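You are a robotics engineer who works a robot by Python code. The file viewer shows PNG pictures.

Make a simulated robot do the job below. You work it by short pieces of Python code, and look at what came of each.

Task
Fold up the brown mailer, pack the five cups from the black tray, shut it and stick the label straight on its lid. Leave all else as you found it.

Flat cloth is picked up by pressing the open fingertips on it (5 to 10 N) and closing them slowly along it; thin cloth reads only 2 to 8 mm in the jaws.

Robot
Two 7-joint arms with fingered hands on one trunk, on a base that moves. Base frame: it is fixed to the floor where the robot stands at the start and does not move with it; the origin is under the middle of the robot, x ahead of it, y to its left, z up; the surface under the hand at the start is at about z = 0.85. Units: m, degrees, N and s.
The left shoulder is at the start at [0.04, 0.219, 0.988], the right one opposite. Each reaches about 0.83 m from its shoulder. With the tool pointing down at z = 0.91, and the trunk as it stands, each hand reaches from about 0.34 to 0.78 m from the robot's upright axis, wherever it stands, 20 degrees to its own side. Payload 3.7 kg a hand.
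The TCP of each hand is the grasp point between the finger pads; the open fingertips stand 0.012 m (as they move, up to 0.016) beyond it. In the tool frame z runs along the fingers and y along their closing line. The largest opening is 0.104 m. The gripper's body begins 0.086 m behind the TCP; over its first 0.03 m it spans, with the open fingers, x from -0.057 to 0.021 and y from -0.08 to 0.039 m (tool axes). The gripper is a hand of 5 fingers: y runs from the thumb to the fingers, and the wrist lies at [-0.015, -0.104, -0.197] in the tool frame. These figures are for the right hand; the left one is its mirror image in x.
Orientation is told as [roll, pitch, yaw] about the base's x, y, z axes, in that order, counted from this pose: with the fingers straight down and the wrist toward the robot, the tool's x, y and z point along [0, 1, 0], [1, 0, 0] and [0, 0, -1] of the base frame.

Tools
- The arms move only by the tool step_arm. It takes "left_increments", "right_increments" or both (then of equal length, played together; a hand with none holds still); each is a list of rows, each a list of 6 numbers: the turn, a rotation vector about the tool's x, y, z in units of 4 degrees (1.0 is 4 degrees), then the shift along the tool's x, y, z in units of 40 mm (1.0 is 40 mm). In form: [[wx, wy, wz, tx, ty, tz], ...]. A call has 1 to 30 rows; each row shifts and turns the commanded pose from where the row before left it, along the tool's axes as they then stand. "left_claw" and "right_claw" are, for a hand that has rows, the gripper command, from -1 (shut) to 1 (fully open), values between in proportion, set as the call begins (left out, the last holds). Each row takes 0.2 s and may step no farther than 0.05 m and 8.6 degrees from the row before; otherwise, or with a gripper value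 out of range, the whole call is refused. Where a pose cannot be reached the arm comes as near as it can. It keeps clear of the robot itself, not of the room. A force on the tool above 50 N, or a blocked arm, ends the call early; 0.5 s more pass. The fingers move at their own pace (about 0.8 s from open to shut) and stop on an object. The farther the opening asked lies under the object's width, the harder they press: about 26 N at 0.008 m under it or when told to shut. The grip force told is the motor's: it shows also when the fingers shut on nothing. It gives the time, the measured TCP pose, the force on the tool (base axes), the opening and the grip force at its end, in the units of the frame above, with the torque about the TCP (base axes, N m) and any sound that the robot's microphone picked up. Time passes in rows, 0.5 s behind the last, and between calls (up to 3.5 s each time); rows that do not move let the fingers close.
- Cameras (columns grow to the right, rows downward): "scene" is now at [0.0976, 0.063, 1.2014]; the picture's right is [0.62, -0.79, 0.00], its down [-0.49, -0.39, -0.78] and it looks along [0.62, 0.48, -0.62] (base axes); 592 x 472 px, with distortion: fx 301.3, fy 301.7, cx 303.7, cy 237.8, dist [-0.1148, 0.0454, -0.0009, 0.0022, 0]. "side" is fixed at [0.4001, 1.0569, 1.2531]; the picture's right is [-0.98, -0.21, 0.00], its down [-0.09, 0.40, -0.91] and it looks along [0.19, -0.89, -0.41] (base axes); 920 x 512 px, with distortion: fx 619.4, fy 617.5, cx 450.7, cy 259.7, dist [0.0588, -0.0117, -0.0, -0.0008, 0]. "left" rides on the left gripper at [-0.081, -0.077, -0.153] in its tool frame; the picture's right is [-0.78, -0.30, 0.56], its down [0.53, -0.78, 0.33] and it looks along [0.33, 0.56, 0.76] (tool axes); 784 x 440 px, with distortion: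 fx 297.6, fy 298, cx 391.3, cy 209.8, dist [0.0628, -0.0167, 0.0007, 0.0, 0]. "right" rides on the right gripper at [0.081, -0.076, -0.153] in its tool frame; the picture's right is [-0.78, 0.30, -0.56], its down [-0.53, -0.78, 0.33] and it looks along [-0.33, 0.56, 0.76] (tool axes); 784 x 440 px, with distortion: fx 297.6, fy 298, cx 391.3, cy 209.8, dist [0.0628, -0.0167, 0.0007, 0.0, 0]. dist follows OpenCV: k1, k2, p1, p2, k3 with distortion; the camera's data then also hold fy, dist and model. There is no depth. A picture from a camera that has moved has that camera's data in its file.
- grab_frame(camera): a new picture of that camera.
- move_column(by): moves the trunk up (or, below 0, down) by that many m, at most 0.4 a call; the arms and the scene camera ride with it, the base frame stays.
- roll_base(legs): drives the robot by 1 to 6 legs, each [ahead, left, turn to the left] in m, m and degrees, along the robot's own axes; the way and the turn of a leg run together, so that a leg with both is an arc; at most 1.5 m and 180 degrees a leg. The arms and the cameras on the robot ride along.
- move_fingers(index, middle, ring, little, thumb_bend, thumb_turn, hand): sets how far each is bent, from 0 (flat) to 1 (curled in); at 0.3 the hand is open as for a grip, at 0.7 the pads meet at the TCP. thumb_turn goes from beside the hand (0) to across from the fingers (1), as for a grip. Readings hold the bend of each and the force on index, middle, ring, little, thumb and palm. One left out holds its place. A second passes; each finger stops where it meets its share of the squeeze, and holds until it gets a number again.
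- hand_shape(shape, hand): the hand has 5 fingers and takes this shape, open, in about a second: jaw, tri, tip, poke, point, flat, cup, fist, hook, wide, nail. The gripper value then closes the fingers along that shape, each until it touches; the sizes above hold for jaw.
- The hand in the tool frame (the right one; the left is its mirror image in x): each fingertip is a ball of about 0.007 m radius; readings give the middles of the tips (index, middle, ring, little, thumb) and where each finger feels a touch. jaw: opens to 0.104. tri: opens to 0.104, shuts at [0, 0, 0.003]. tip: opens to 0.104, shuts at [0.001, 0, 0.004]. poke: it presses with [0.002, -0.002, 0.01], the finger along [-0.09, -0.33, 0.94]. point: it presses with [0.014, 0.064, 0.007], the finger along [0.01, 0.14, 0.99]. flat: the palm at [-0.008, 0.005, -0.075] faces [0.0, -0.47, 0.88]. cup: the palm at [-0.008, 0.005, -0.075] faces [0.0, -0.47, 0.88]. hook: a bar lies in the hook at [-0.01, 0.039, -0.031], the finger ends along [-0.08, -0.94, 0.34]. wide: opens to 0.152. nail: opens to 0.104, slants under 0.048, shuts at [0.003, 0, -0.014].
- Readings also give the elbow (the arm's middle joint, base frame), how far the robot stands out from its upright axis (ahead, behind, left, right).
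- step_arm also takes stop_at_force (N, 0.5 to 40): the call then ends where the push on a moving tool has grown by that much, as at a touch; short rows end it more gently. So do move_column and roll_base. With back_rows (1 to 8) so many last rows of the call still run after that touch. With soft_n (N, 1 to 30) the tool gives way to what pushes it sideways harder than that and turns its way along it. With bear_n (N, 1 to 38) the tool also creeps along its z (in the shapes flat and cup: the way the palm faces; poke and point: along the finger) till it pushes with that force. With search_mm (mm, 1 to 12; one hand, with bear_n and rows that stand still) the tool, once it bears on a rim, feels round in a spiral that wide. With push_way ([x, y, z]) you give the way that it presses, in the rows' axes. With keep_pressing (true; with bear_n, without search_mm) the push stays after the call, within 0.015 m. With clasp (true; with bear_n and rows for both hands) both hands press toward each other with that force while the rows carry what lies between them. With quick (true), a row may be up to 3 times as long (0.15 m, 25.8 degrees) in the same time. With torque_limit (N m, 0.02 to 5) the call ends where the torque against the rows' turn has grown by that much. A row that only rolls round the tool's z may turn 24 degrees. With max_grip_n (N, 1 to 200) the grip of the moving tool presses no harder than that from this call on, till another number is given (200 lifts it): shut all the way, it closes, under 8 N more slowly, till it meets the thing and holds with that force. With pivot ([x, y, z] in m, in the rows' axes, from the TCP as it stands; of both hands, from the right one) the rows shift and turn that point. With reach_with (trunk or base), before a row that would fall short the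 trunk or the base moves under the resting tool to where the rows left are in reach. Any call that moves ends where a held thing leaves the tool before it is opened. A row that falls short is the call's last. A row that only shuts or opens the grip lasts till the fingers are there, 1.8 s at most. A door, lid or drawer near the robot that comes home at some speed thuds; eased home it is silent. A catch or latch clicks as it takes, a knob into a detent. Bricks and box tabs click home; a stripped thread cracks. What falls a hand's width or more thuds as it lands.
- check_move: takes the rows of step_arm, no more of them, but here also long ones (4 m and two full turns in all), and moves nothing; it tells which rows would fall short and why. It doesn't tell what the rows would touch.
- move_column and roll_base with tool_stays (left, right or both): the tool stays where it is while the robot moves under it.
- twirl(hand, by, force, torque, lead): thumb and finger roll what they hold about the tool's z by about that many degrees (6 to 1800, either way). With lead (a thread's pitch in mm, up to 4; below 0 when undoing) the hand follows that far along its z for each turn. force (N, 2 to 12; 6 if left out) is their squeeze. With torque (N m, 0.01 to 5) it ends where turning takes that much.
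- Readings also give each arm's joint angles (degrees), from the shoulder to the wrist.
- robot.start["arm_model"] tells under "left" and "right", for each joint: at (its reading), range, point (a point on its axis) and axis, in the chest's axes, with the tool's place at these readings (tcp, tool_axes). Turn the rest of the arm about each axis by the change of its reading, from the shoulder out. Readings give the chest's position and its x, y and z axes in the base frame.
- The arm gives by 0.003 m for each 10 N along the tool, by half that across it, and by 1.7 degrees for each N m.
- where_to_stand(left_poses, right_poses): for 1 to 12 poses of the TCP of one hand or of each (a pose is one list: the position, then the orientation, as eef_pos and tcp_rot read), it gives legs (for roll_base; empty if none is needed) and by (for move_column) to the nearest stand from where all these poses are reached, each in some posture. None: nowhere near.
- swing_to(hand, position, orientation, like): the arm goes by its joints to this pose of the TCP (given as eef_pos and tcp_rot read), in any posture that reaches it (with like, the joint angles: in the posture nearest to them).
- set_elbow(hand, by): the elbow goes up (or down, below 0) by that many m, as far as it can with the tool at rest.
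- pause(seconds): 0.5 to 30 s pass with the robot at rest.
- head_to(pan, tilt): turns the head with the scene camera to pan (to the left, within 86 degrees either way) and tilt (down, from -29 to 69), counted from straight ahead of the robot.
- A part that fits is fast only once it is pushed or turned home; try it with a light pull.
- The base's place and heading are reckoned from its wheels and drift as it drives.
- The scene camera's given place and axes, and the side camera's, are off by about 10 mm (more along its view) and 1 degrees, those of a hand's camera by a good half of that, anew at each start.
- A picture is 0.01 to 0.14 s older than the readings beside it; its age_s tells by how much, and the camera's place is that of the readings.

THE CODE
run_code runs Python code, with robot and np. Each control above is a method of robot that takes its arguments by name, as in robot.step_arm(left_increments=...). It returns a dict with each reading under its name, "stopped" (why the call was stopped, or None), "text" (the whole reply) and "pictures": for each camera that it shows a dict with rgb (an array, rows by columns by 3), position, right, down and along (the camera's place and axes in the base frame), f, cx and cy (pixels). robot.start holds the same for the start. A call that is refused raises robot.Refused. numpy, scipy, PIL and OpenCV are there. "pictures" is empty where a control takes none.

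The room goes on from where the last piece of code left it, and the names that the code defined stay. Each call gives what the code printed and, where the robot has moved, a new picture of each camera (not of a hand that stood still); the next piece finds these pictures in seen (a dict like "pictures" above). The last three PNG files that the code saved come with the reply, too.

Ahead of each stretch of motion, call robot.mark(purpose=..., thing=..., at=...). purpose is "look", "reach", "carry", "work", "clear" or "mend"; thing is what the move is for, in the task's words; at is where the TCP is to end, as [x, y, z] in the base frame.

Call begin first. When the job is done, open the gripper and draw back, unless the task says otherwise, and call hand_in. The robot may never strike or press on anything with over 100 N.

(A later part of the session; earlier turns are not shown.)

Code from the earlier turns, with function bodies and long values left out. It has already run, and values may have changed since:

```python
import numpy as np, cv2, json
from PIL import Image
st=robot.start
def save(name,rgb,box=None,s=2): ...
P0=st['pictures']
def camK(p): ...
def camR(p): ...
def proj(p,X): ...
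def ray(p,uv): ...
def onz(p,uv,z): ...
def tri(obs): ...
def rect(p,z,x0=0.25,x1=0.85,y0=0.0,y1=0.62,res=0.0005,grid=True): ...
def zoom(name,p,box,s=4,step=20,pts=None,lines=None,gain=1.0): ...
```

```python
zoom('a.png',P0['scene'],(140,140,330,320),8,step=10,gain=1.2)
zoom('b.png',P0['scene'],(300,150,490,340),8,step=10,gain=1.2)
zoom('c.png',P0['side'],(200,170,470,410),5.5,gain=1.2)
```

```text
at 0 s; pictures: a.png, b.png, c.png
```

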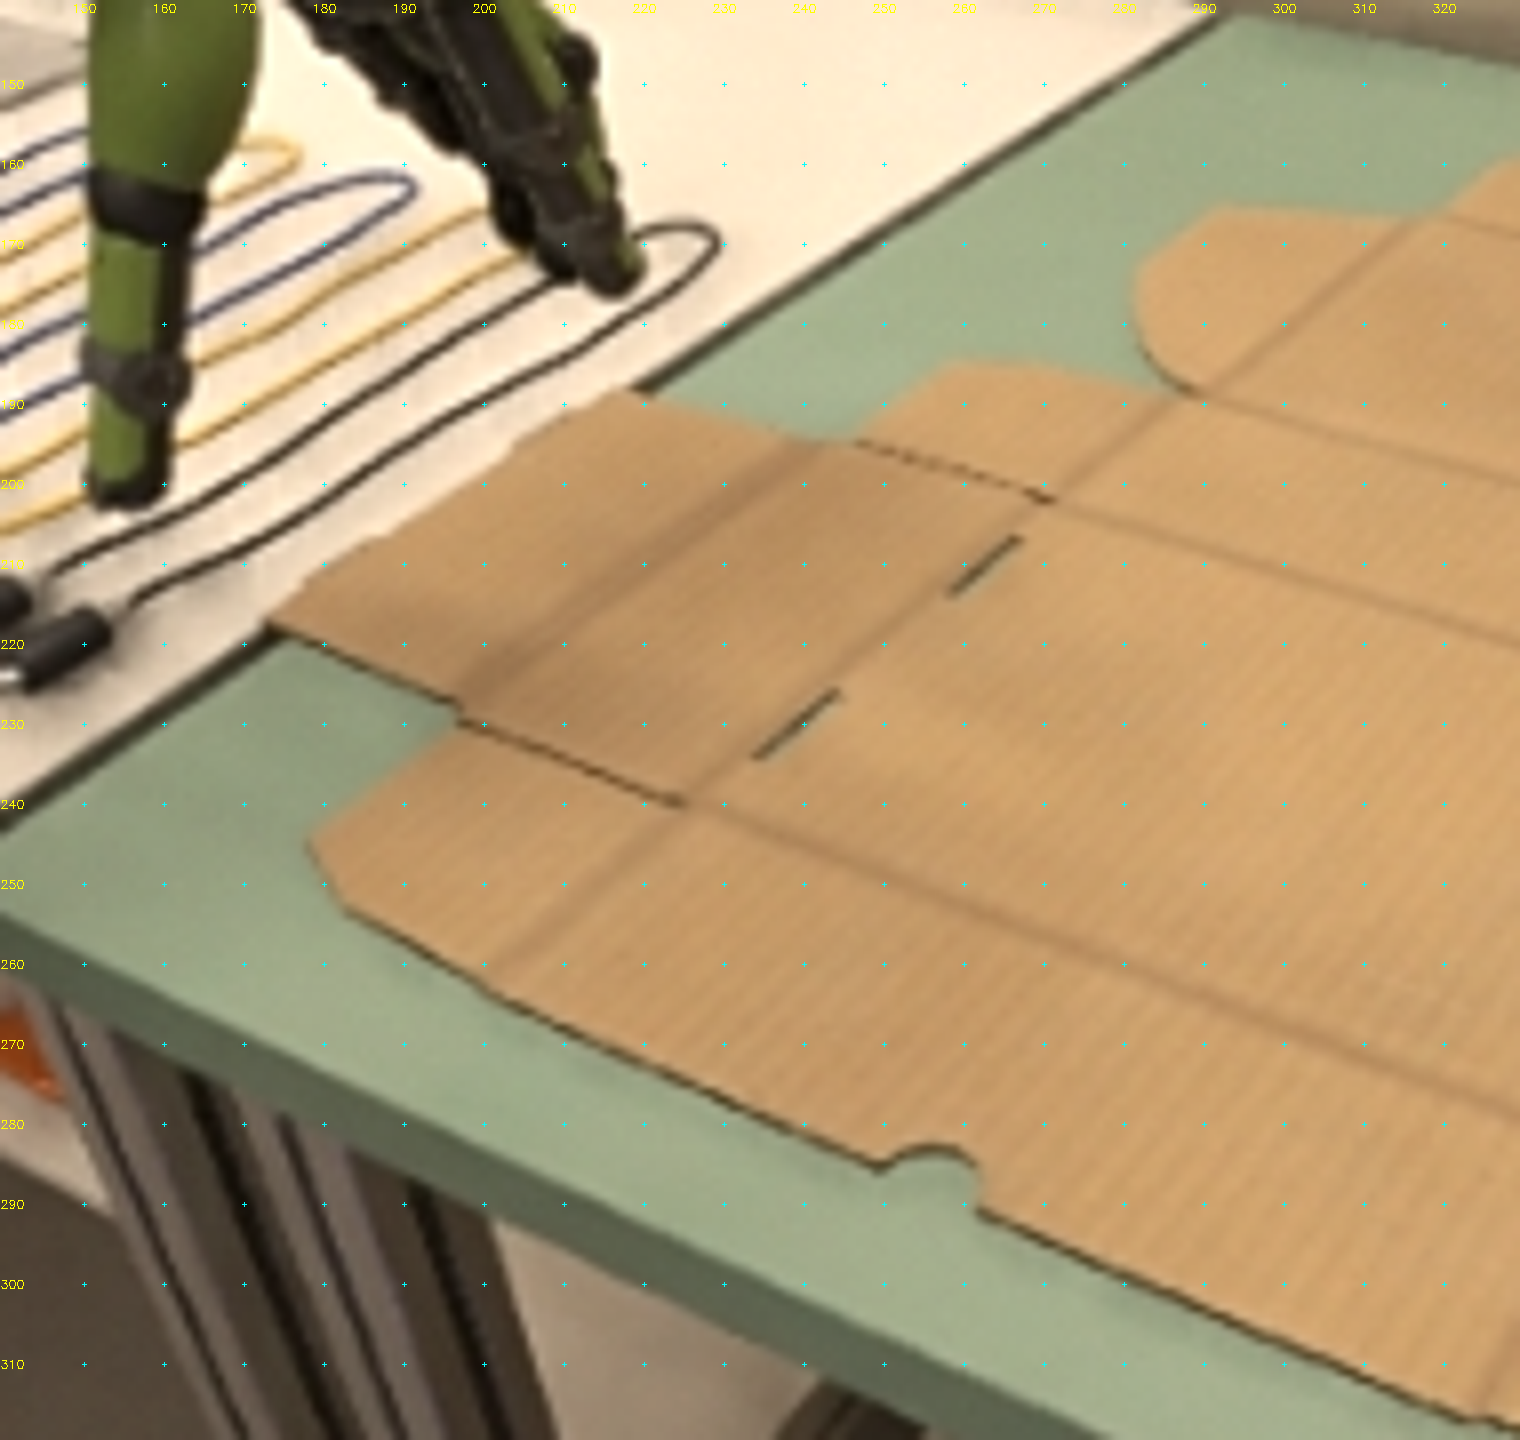

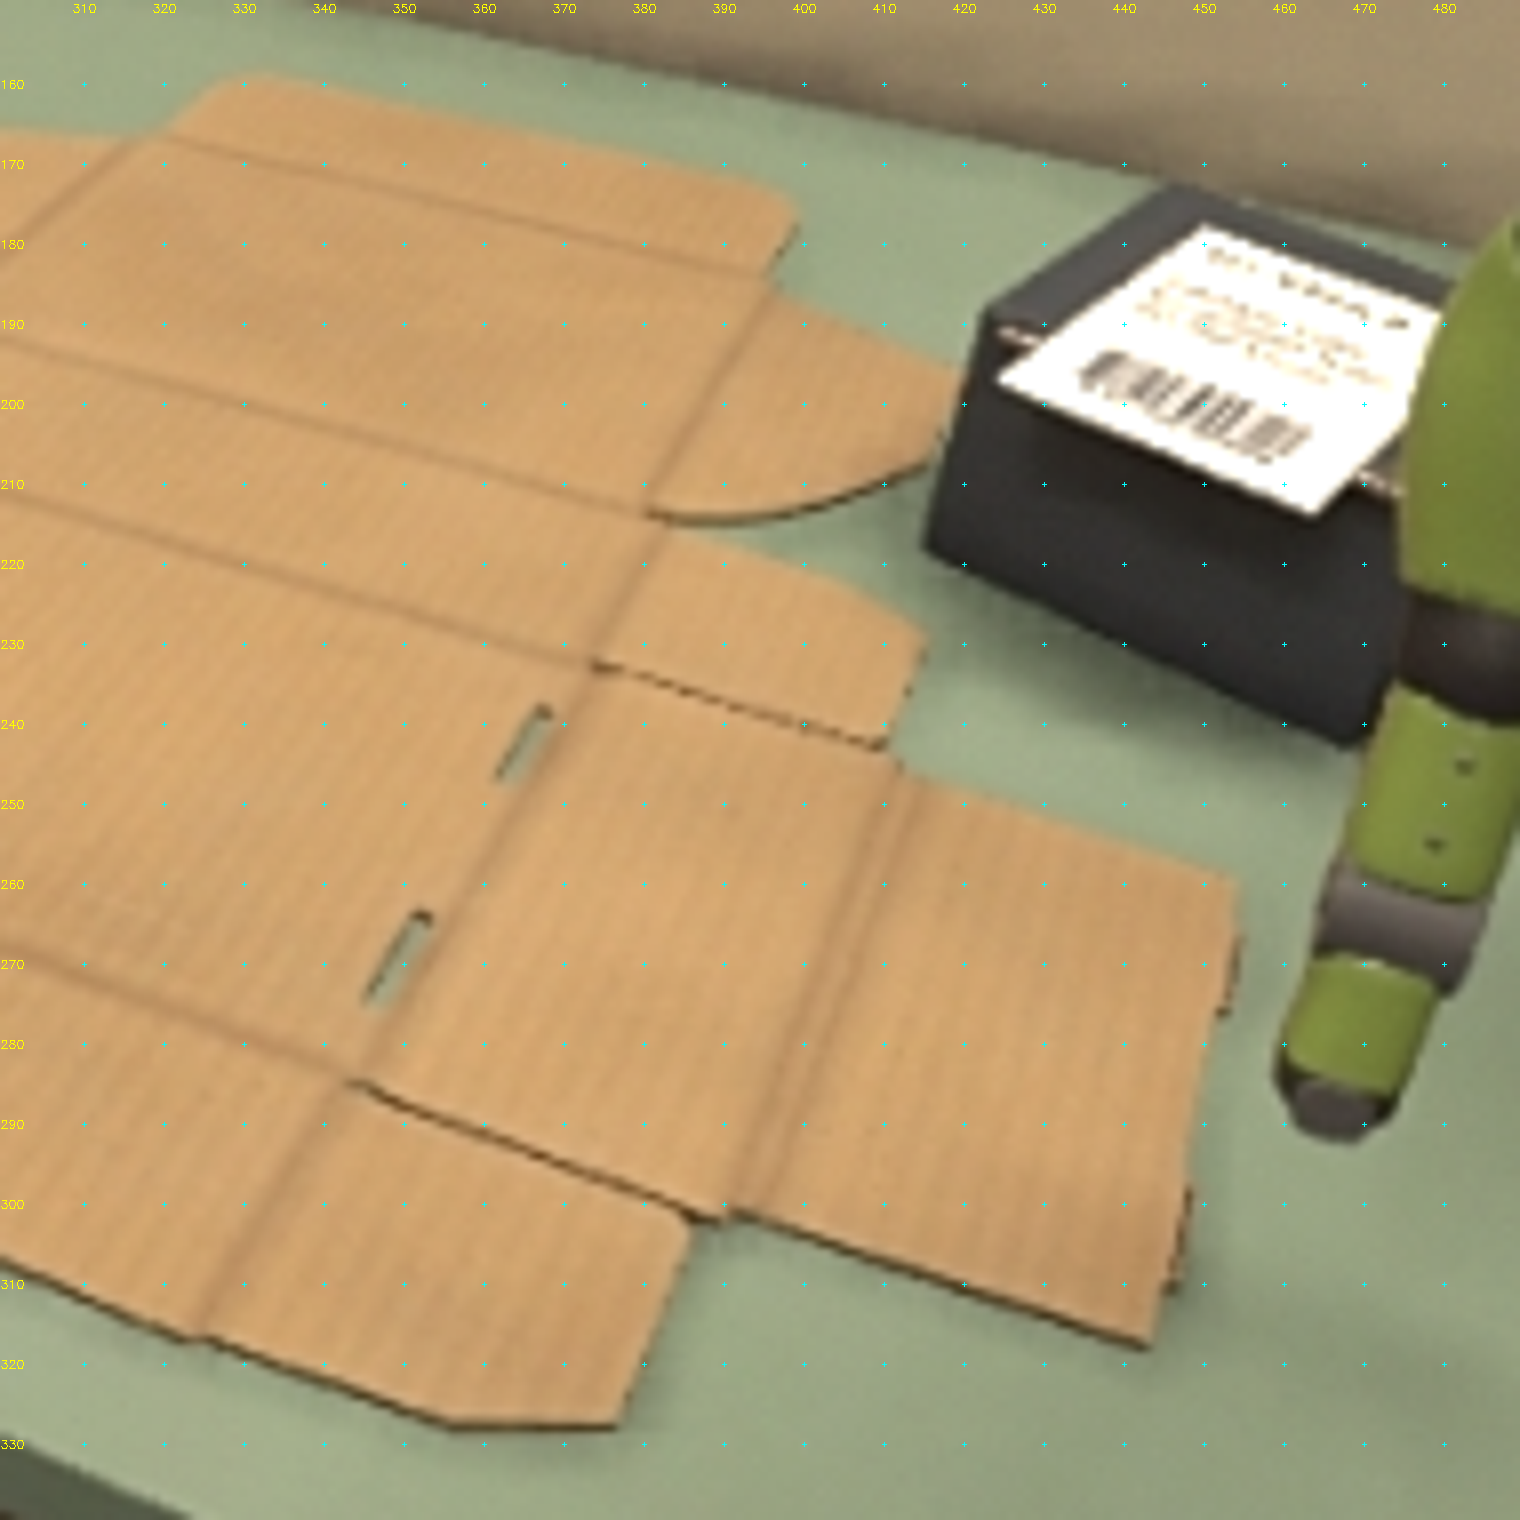

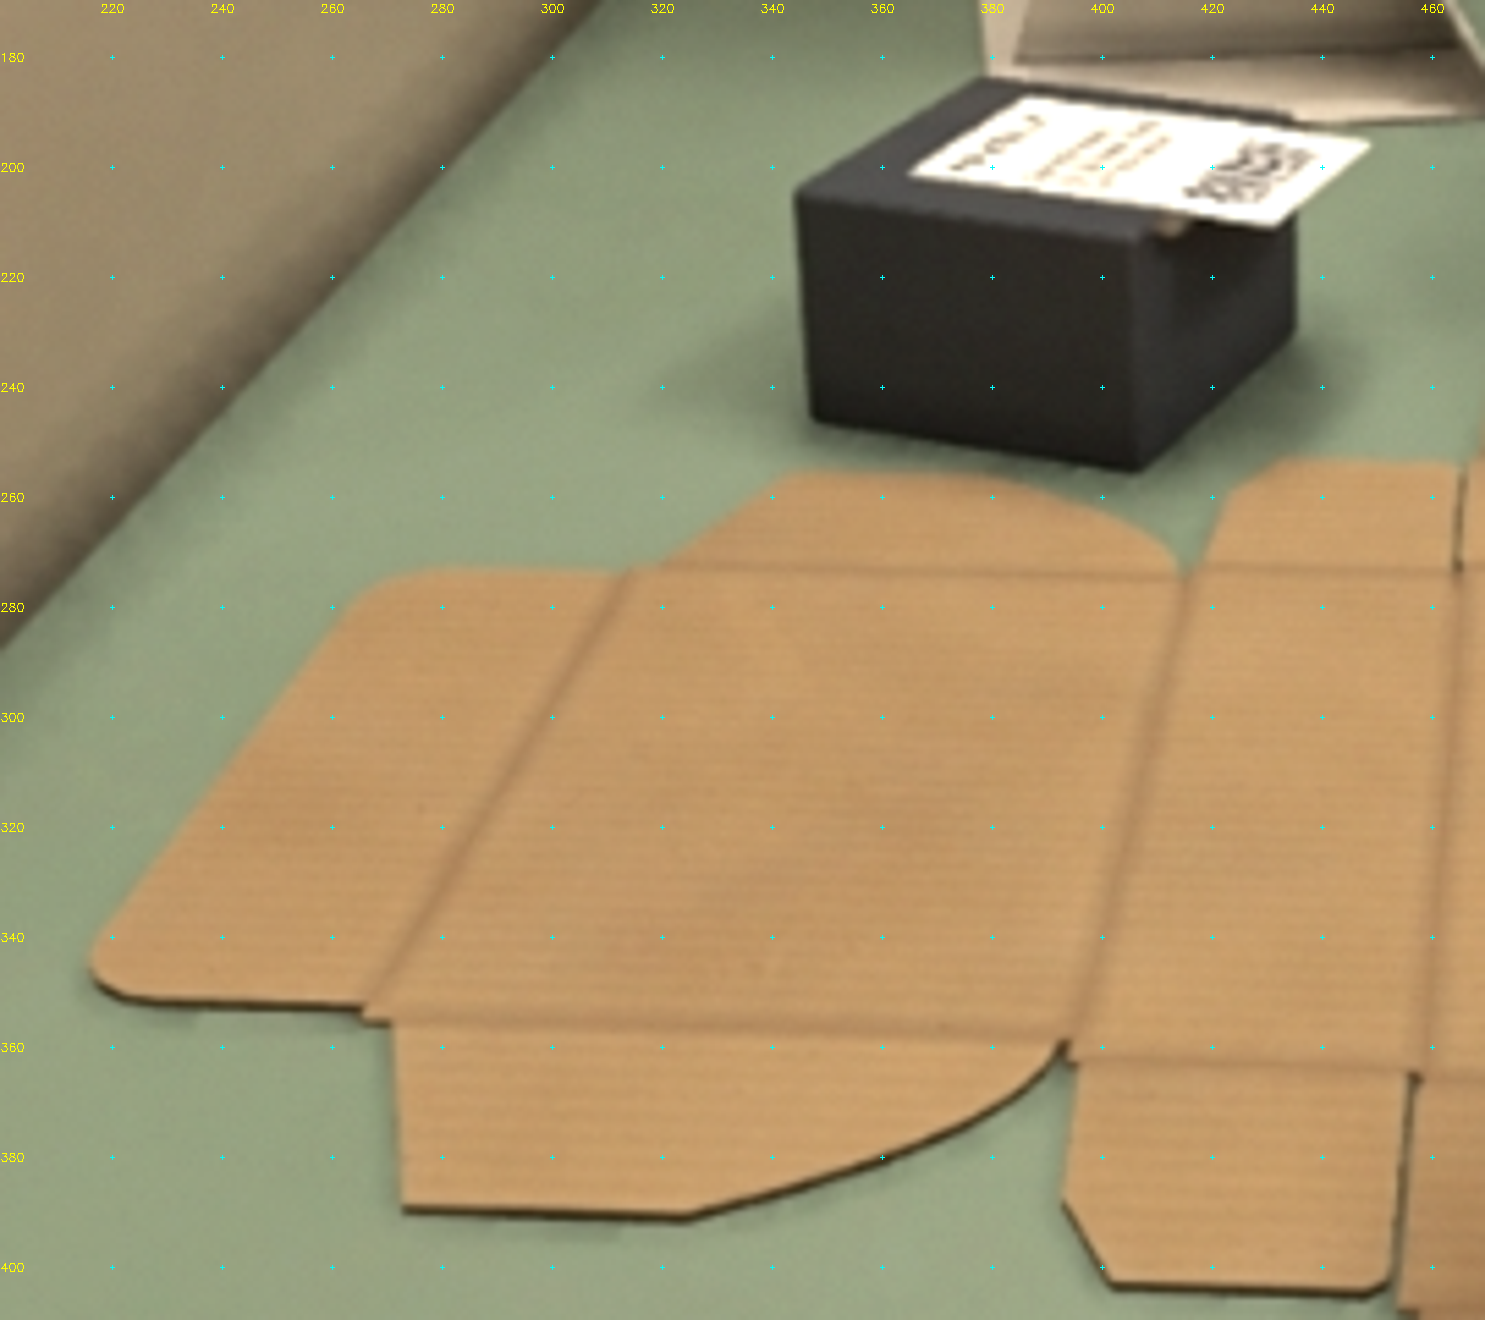

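```python
from scipy.spatial.transform import Rotation as Rot
from scipy.optimize import least_squares
R0=np.array([[0,1,0],[1,0,0],[0,0,-1.]]).T
def rpy2R(r): return Rot.from_euler('xyz',r,degrees=True).as_matrix()@R0
def R2rpy(R): return Rot.from_matrix(R@R0.T).as_euler('xyz',degrees=True)
def Z(box,s): return lambda X,Y:np.array([box[0]+(X+.5)/s-.5,box[1]+(Y+.5)/s-.5])
r=Z((0,0),3.5); l=Z((330,0),3.5); s1=Z((400,220),5); s2=Z((200,170),5.5); a=Z((140,140),8); b=Z((300,150),8)
O={
'slotRB':dict(right=r(692,393),side=s1(454,277.5),scene=b(524,746)),
'slotRF':dict(right=r(505,641),side=s1(733,285.5),scene=b(397,959)),
'slotRFend':dict(right=r(461.5,698),left=l(1514,37),side=s1(788,287)),
'slotLB':dict(left=l(383,557),side=s1(455,718.5),scene=a(987,568)),
'slotLF':dict(left=l(534,731),side=s1(817.5,731),scene=a(798,726)),
'inRB':dict(right=r(1240,594),side=s1(364,75),scene=b(1238,880)),
'inRF':dict(right=r(1112,988),side=s1(787,85),scene=b(1149,1343)),
'inLB':dict(left=l(24,796),side=s1(287,1211),scene=a(622,387)),
'inLF':dict(side=s1(1091,1247),scene=a(264,622)),
'outRF':dict(right=r(808,917),scene=b(722,1217)),
'outLF':dict(left=l(381,1016),side=s1(1051,970),scene=a(456,719)),
'earRF1':dict(right=r(665,1151),scene=b(618,1420)),
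'earRF2':dict(right=r(487,1189),scene=b(452,1421)),
'fwR':dict(right=r(146,1160),scene=b(190,1336)),
'earLF1':dict(left=l(511,1203),side=s1(1323,964),scene=a(307,845)),
'earLF2':dict(left=l(633,1199),side=s1(1354,892),scene=a(345,906)),
'fwL':dict(left=l(838,1103),side=s1(1319,760),scene=a(490,990)),
'notchL':dict(left=l(1372,774),side=s1(1212,515),scene=a(880,1161)),
'notchR':dict(left=l(1506,690),side=s1(1191,470),scene=a(977,1208)),
'dustL1':dict(left=l(38,358),side=s2(403,1205),scene=a(1213,206)),
'dustL2':dict(left=l(75,414),side=s2(690,1212)),
'dustR1':dict(right=r(1148,73),side=s2(790,470)),
'earLB1':dict(left=l(118,553),side=s2(1112,1281),scene=a(945,362)),
'earLB2':dict(left=l(150,492),side=s2(1063,1200)),
'earRB1':dict(right=r(1076,337),side=s2(1282,459),scene=b(926,636)),
'earRB2':dict(right=r(1018,265),side=s2(1228,492)),
'labTL':dict(right=r(1339,52),side=s2(909,175),scene=b(1207,224)),
'labTR':dict(right=r(1488,227),side=s2(1030,96)),
'labBR':dict(right=r(1351,377),side=s2(1372,144),scene=b(1311,515)),
'labBL':dict(right=r(1161,175),side=s2(1277,226),scene=b(997,379)),
}
def tipw(st,h,i): return np.array(st[h+'_eef_pos'])+rpy2R(st[h+'_tcp_rot'])@np.array(st[h+'_fingertips'][i])
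K_=[(tipw(st,'left',4),'scene',a(128,478)),(tipw(st,'left',0),'scene',a(612,266)),(tipw(st,'right',4),'scene',b(1337,1090)),
    (tipw(st,'left',4),'side',np.array([701,307.])),(tipw(st,'right',4),'side',np.array([608,158.])),
    (tipw(st,'left',0),'left',l(192,662)),(tipw(st,'right',0),'right',r(1447,692))]
def adj(p,d):
    q=dict(p); Rm=camR(p); 
    q['position']=np.array(p['position'])+d[:3]@Rm
    Rn=Rot.from_rotvec(d[3:6]).as_matrix().T@Rm
    q['right'],q['down'],q['along']=Rn
    return q
cams=['scene','side','left','right']; sig={'scene':(.01,1),'side':(.012,1),'left':(.005,.55),'right':(.005,.55)}
names=list(O)
X0=np.array([tri([(P0[c],uv) for c,uv in O[n].items()])[0] for n in names])
def res(v):
    C={c:adj(P0[c],v[6*i:6*i+6]) for i,c in enumerate(cams)}
    X=v[24:].reshape(-1,3); out=[]
    for n,x in zip(names,X):
        for c,uv in O[n].items(): out+=list((proj(C[c],x)[0]-uv)/0.5)
    for x,c,uv in K_: out+=list((proj(C[c],x)[0]-uv)/2.0)
    for i,c in enumerate(cams): out+=list(v[6*i:6*i+3]/sig[c][0])+list(v[6*i+3:6*i+6]/np.radians(sig[c][1]))
    zs=X[:5,2]; out+=list((zs-zs.mean())/0.0003); out.append((zs.mean()-0.853)/0.005)
    return np.array(out)
S=least_squares(res,np.r_[np.zeros(24),X0.ravel()],loss='soft_l1',x_scale=0.01)
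CAL={c:S.x[6*i:6*i+6] for i,c in enumerate(cams)}
for c in cams: print(c,np.round(CAL[c][:3]*1000,1),np.round(np.degrees(CAL[c][3:]),2))
PX=dict(zip(names,S.x[24:].reshape(-1,3)))
C0={c:adj(P0[c],CAL[c]) for c in cams}
for n in names: print(n,np.round(PX[n],4),[np.round(proj(C0[c],PX[n])[0]-uv,1).tolist() for c,uv in O[n].items()])
for x,c,uv in K_: print(c,np.round(proj(C0[c],x)[0]-uv,1))
```

```text
scene [-3.5 -4.   2. ] [0.71 1.3  0.54]
side [-4.3 -1.3  9.3] [-0.01  0.25  0.21]
left [-3.7  2.8  7.2] [ 0.05 -0.62 -0.09]
right [-4.4 -2.4  2.4] [-0.09 -0.16 -0.49]
slotRB [0.5203 0.235  0.8518] [[0.1, 0.1], [0.1, 0.2], [-0.1, -0.3]]
slotRF [0.4396 0.2229 0.8518] [[0.1, -0.0], [0.2, 0.0], [-0.1, -0.2]]
slotRFend [0.4243 0.2207 0.8518] [[0.0, -0.1], [0.1, 0.1], [-0.1, -0.0]]
slotLB [0.4855 0.4617 0.8518] [[-0.0, -0.2], [0.1, 0.1], [-0.1, -0.0]]
slotLF [0.4048 0.4493 0.8518] [[-0.2, -0.2], [0.4, 0.0], [0.2, 0.2]]
inRB [0.5745 0.0825 0.8512] [[0.0, -0.3], [0.2, 0.0], [0.1, 0.2]]
inRF [0.4339 0.0614 0.8512] [[0.1, 0.2], [-0.4, -0.2], [-0.3, 0.0]]
inLB [0.4922 0.6219 0.8515] [[0.2, 0.2], [-0.3, -0.2], [-0.7, 0.1]]
inLF [0.3509 0.5998 0.8508] [[-0.1, -0.0], [-0.1, 0.1]]
outRF [0.415  0.1376 0.8518] [[-0.0, -0.0], [0.0, 0.0]]
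outLF [0.356  0.5225 0.8506] [[0.0, 0.1], [-0.1, -0.0], [0.1, -0.0]]
earRF1 [0.3606 0.1336 0.8527] [[0.2, 0.1], [-0.5, -0.1]]
earRF2 [0.3444 0.1566 0.8515] [[-0.0, -0.0], [0.1, 0.0]]
fwR [0.3323 0.2022 0.8522] [[-0.1, -0.1], [0.7, 0.2]]
earLF1 [0.303  0.5097 0.8513] [[0.0, 0.0], [0.1, 0.1], [0.2, -0.2]]
earLF2 [0.2944 0.4834 0.851 ] [[-0.1, -0.0], [0.0, -0.1], [-0.0, 0.2]]
fwL [0.2966 0.4358 0.8509] [[0.0, -0.3], [0.1, 0.1], [-0.8, 0.1]]
notchL [0.3127 0.3307 0.852 ] [[-0.1, 0.1], [-0.1, -0.3], [0.1, 0.2]]
notchR [0.3165 0.3082 0.8513] [[0.1, 0.0], [-0.1, 0.2], [-0.0, -0.3]]
dustL1 [0.7036 0.5564 0.8523] [[-0.3, -0.5], [0.3, 0.5], [0.3, -0.2]]
dustL2 [0.6492 0.5476 0.853 ] [[0.1, 0.3], [-0.1, -0.2]]
dustR1 [0.7583 0.2112 0.8523] [[0.0, -0.0], [0.0, 0.0]]
earLB1 [0.5643 0.5509 0.8521] [[-0.0, 0.3], [-0.0, -0.1], [0.3, -0.1]]
earLB2 [0.5806 0.5286 0.852 ] [[0.0, 0.1], [-0.0, -0.0]]
earRB1 [0.6225 0.1732 0.8514] [[-0.1, -0.0], [0.1, 0.2], [0.4, -0.2]]
earRB2 [0.6317 0.2001 0.8521] [[0.1, -0.1], [0.1, 0.1]]
labTL [0.7376 0.1557 0.9249] [[-0.0, 0.0], [-0.1, -0.4], [-0.2, 0.4]]
labTR [0.7243 0.0798 0.9253] [[0.0, -0.0], [0.0, 0.1]]
labBR [0.6118 0.0985 0.9236] [[-0.1, 0.0], [0.0, 0.1], [0.2, -0.2]]
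labBL [0.6232 0.1741 0.9244] [[-0.3, 0.2], [-0.3, -0.5], [0.1, 0.1]]
scene [ 1.  -0.1]
scene [-0.2  1.2]
scene [-0.6 -1.8]
side [-0.3  0.6]
side [1.  2.3]
left [-0.3 -0. ]
right [0.2 0.1]
at 0 s; pictures: none, as the robot has not moved
```

```python
def Rz(d): return Rot.from_euler('z',d,degrees=True).as_matrix()
BO=np.array([0.46255,0.3422,0.0]); BY=8.7
def W(p): return BO+np.array(p,float)@Rz(BY).T
def Bf(p): return (np.array(p,float)-BO)@Rz(BY)
def rectB(p,z,u0,u1,v0,v1,res=0.0004,g=0.02,gain=1.2):
    us=np.arange(u1,u0,-res); vs=np.arange(v1,v0,-res)
    V,U=np.meshgrid(vs,us)
    Wp=W(np.stack([U.ravel(),V.ravel(),np.full(U.size,z)],1))
    uv=proj(p,Wp); c=(Wp-np.array(p['position']))@camR(p).T
    uv[(c[:,2]<0.01)|((c[:,0]**2+c[:,1]**2)/c[:,2]**2>3)]=-10
    im=cv2.remap(np.clip(np.asarray(p['rgb'])*gain,0,255).astype(np.uint8),uv[:,0].reshape(U.shape).astype(np.float32),uv[:,1].reshape(U.shape).astype(np.float32),cv2.INTER_CUBIC)
    for x in np.arange(np.ceil(u0/g)*g,u1,g):
        r_=int(round((u1-x)/res)); cv2.putText(im,'%d'%round(x*1000),(0,r_+4),0,0.4,(255,255,0),1)
        for y in np.arange(np.ceil(v0/g)*g,v1,g):
            cv2.drawMarker(im,(int(round((v1-y)/res)),r_),(0,255,255),cv2.MARKER_CROSS,5,1)
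    for y in np.arange(np.ceil(v0/g)*g,v1,g):
        cv2.putText(im,'%d'%round(y*1000),(int(round((v1-y)/res))-12,12),0,0.4,(255,255,0),1)
    return im
Image.fromarray(rectB(C0['right'],0.8518,-0.17,0.32,-0.30,0.02,0.00033)).save('a.png')
Image.fromarray(rectB(C0['left'],0.8518,-0.20,0.40,-0.05,0.30)).save('b.png')
Image.fromarray(rectB(C0['side'],0.8518,-0.22,0.52,-0.35,0.35,0.0005)).save('c.png')
for n in names: print(n,np.round(Bf(PX[n])*1000,1))
```

```text
slotRB [  40.9 -114.7  851.8]
slotRF [ -40.7 -114.4  851.8]
slotRFend [ -56.2 -114.4  851.8]
slotLB [ 40.8 114.7 851.8]
slotLF [-40.8 114.6 851.8]
inRB [  71.3 -273.7  851.2]
inRF [ -70.8 -273.2  851.2]
inLB [ 71.6 272.  851.5]
inLF [-71.4 271.5 850.8]
outRF [ -77.9 -195.   851.8]
outLF [-78.1 194.3 850.6]
earRF1 [-132.3 -190.8  852.7]
earRF2 [-144.8 -165.6  851.5]
fwR [-149.9 -118.7  852.2]
earLF1 [-132.4  189.7  851.3]
earLF2 [-144.9  165.   851. ]
fwL [-149.9  117.6  850.9]
notchL [-149.8   11.3  852. ]
notchR [-149.5  -11.5  851.3]
dustL1 [270.7 175.3 852.3]
dustL2 [215.6 174.8 853. ]
dustR1 [ 272.5 -174.2  852.3]
earLB1 [132.1 190.9 852.1]
earLB2 [144.9 166.4 852. ]
earRB1 [ 132.5 -191.3  851.4]
earRB2 [ 145.7 -166.   852.1]
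labTL [ 243.6 -226.   924.9]
labTR [ 219.1 -299.   925.3]
labBR [ 110.7 -263.5  923.6]
labBL [ 133.4 -190.5  924.4]
at 0 s; pictures: a.png, b.png, c.png
```

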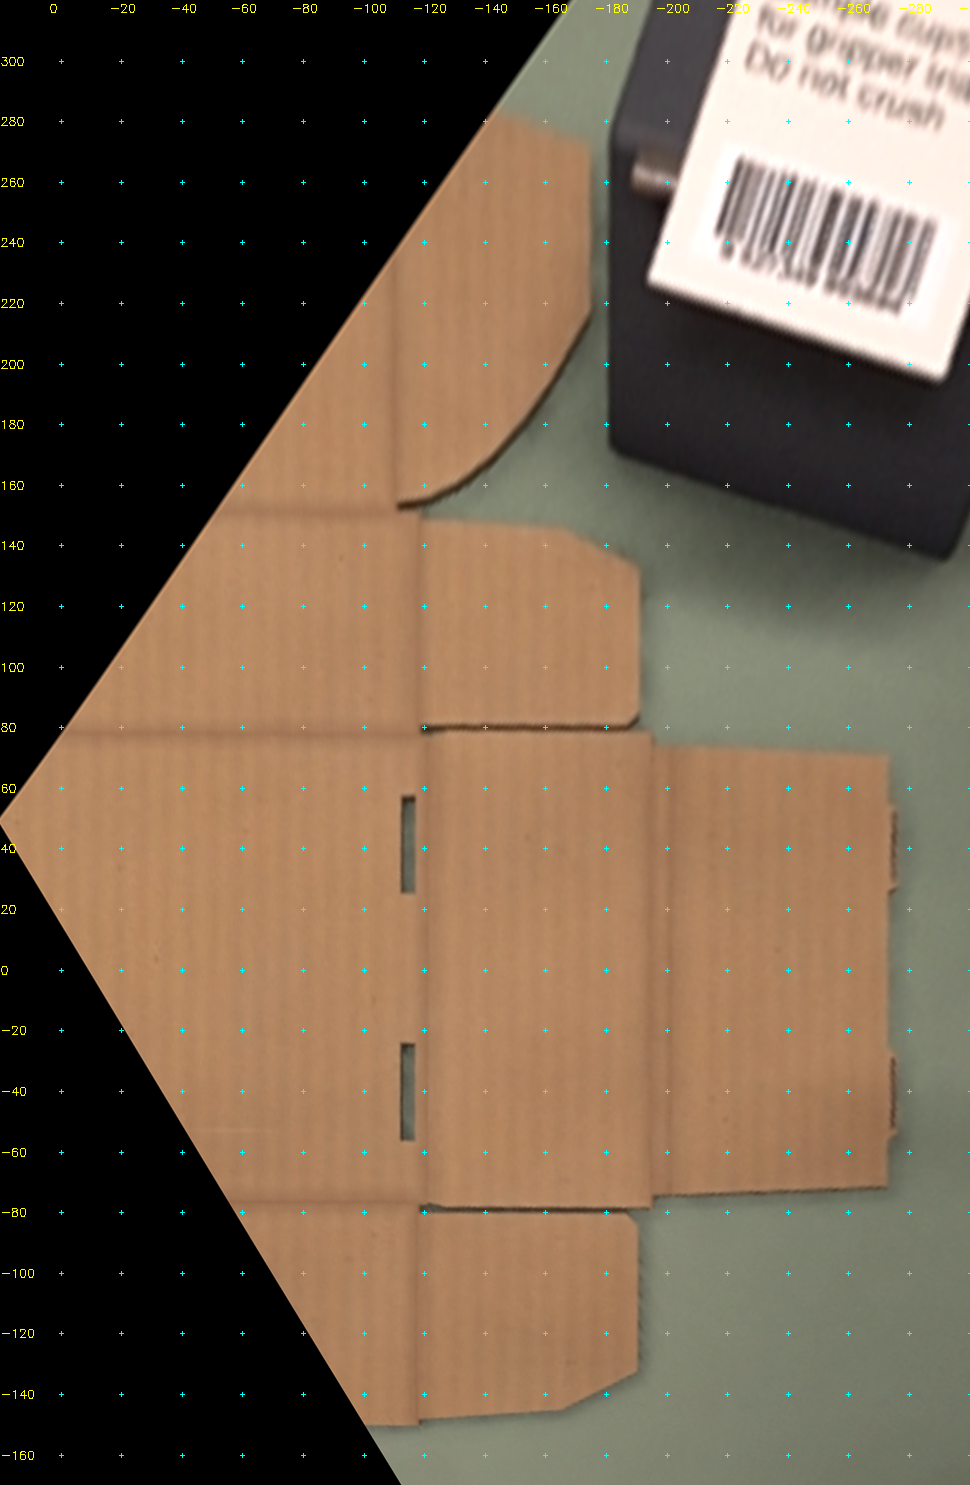

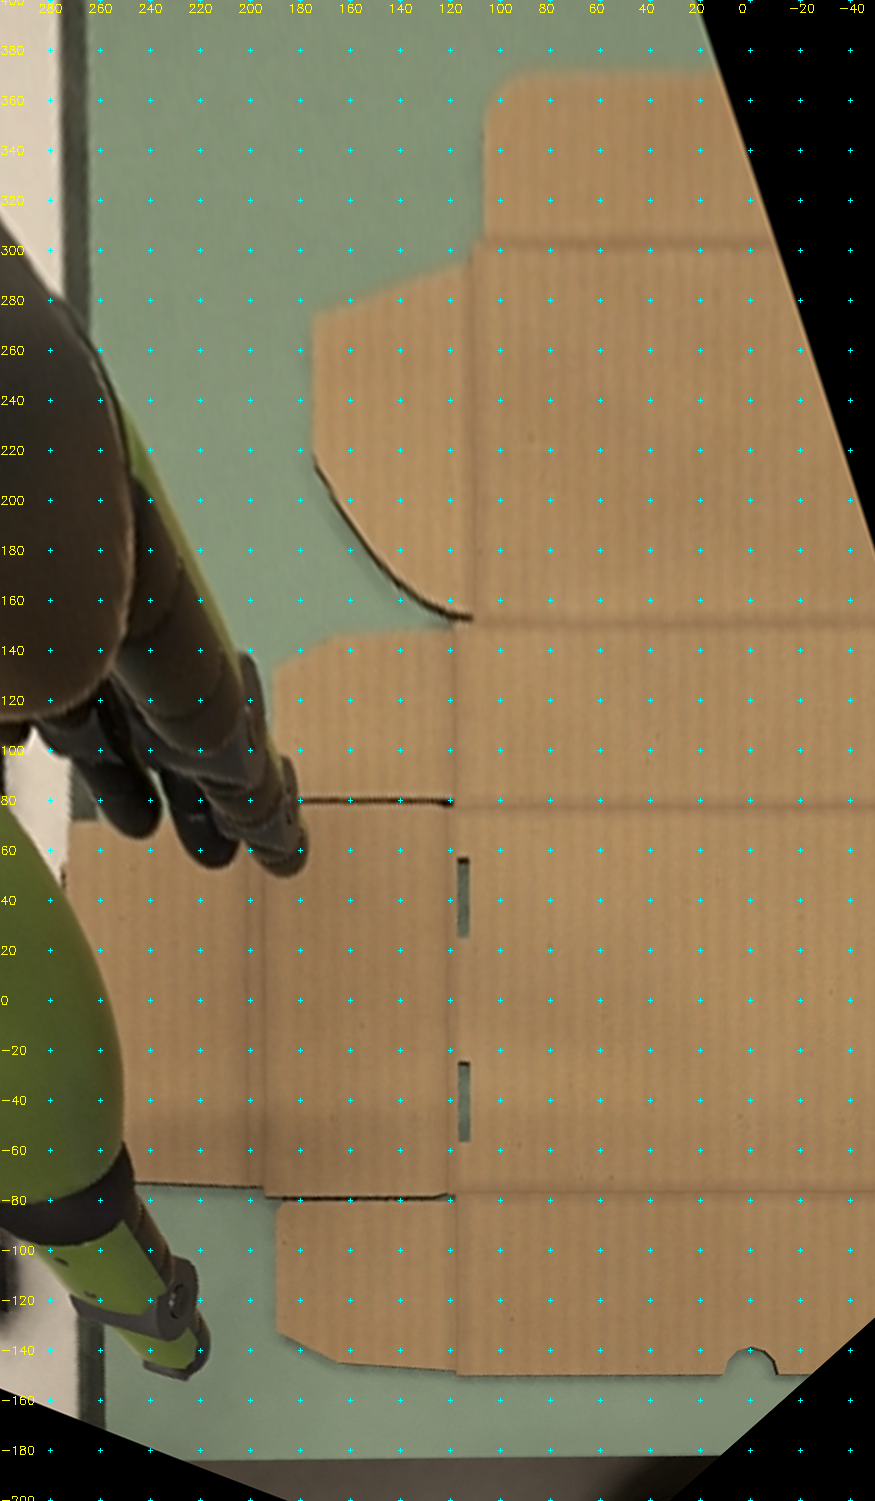

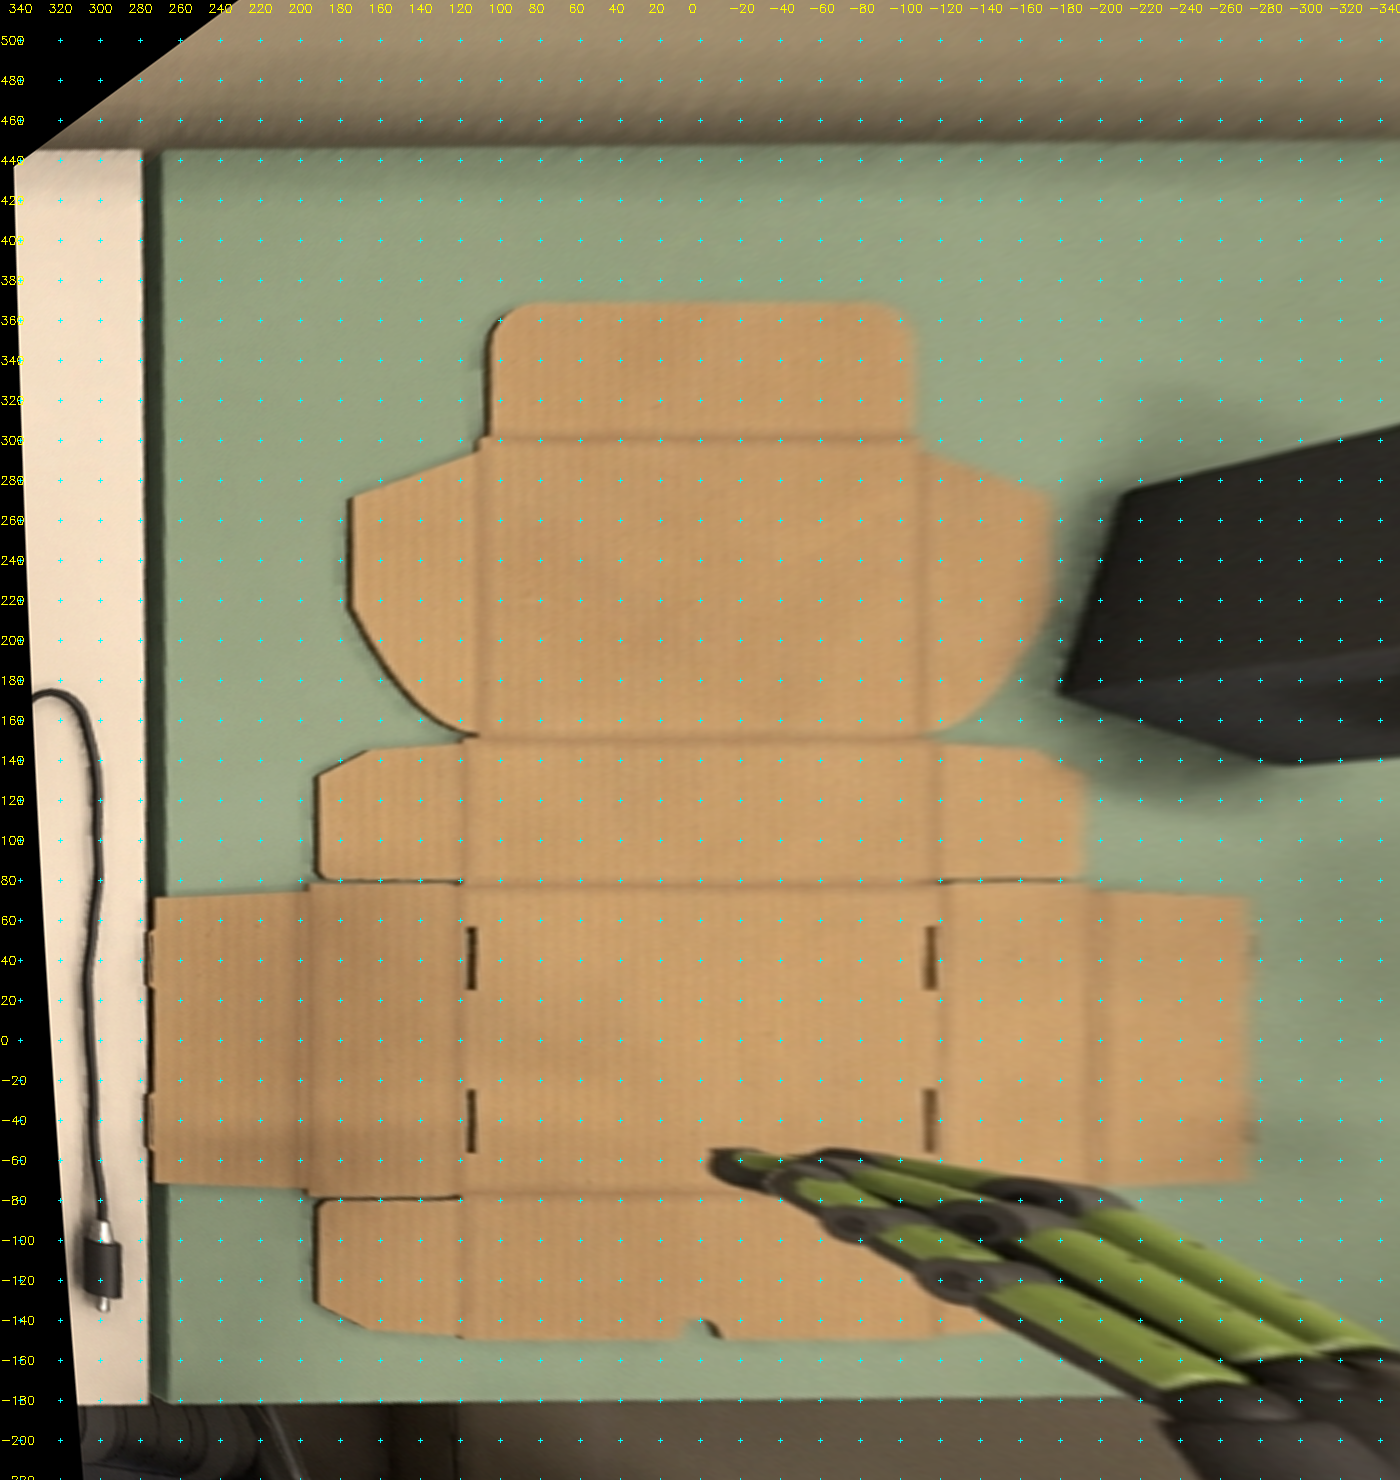

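```python
def grab(cam,n=6):
    fr=[robot.grab_frame(camera=cam) for i in range(n)]
    p=dict(fr[-1]['pictures'][cam]); p['rgb']=np.mean([f['pictures'][cam]['rgb'] for f in fr],0)
    return p
t=robot.grab_frame(camera='side'); print(t.keys(), t['text'][:300])
G={c:grab(c) for c in cams}
print(robot.grab_frame(camera='side').get('clock'))
zoom('a.png',G['side'],(540,130,800,330),6,gain=1.6)
zoom('b.png',G['right'],(320,130,600,420),5,gain=1.8)
zoom('c.png',G['side'],(490,0,720,200),7,gain=1.6)
```

```text
dict_keys(['stopped', 'text', 'taken', 'pictures']) taken
None
at 0 s; pictures: a.png, b.png, c.png
```

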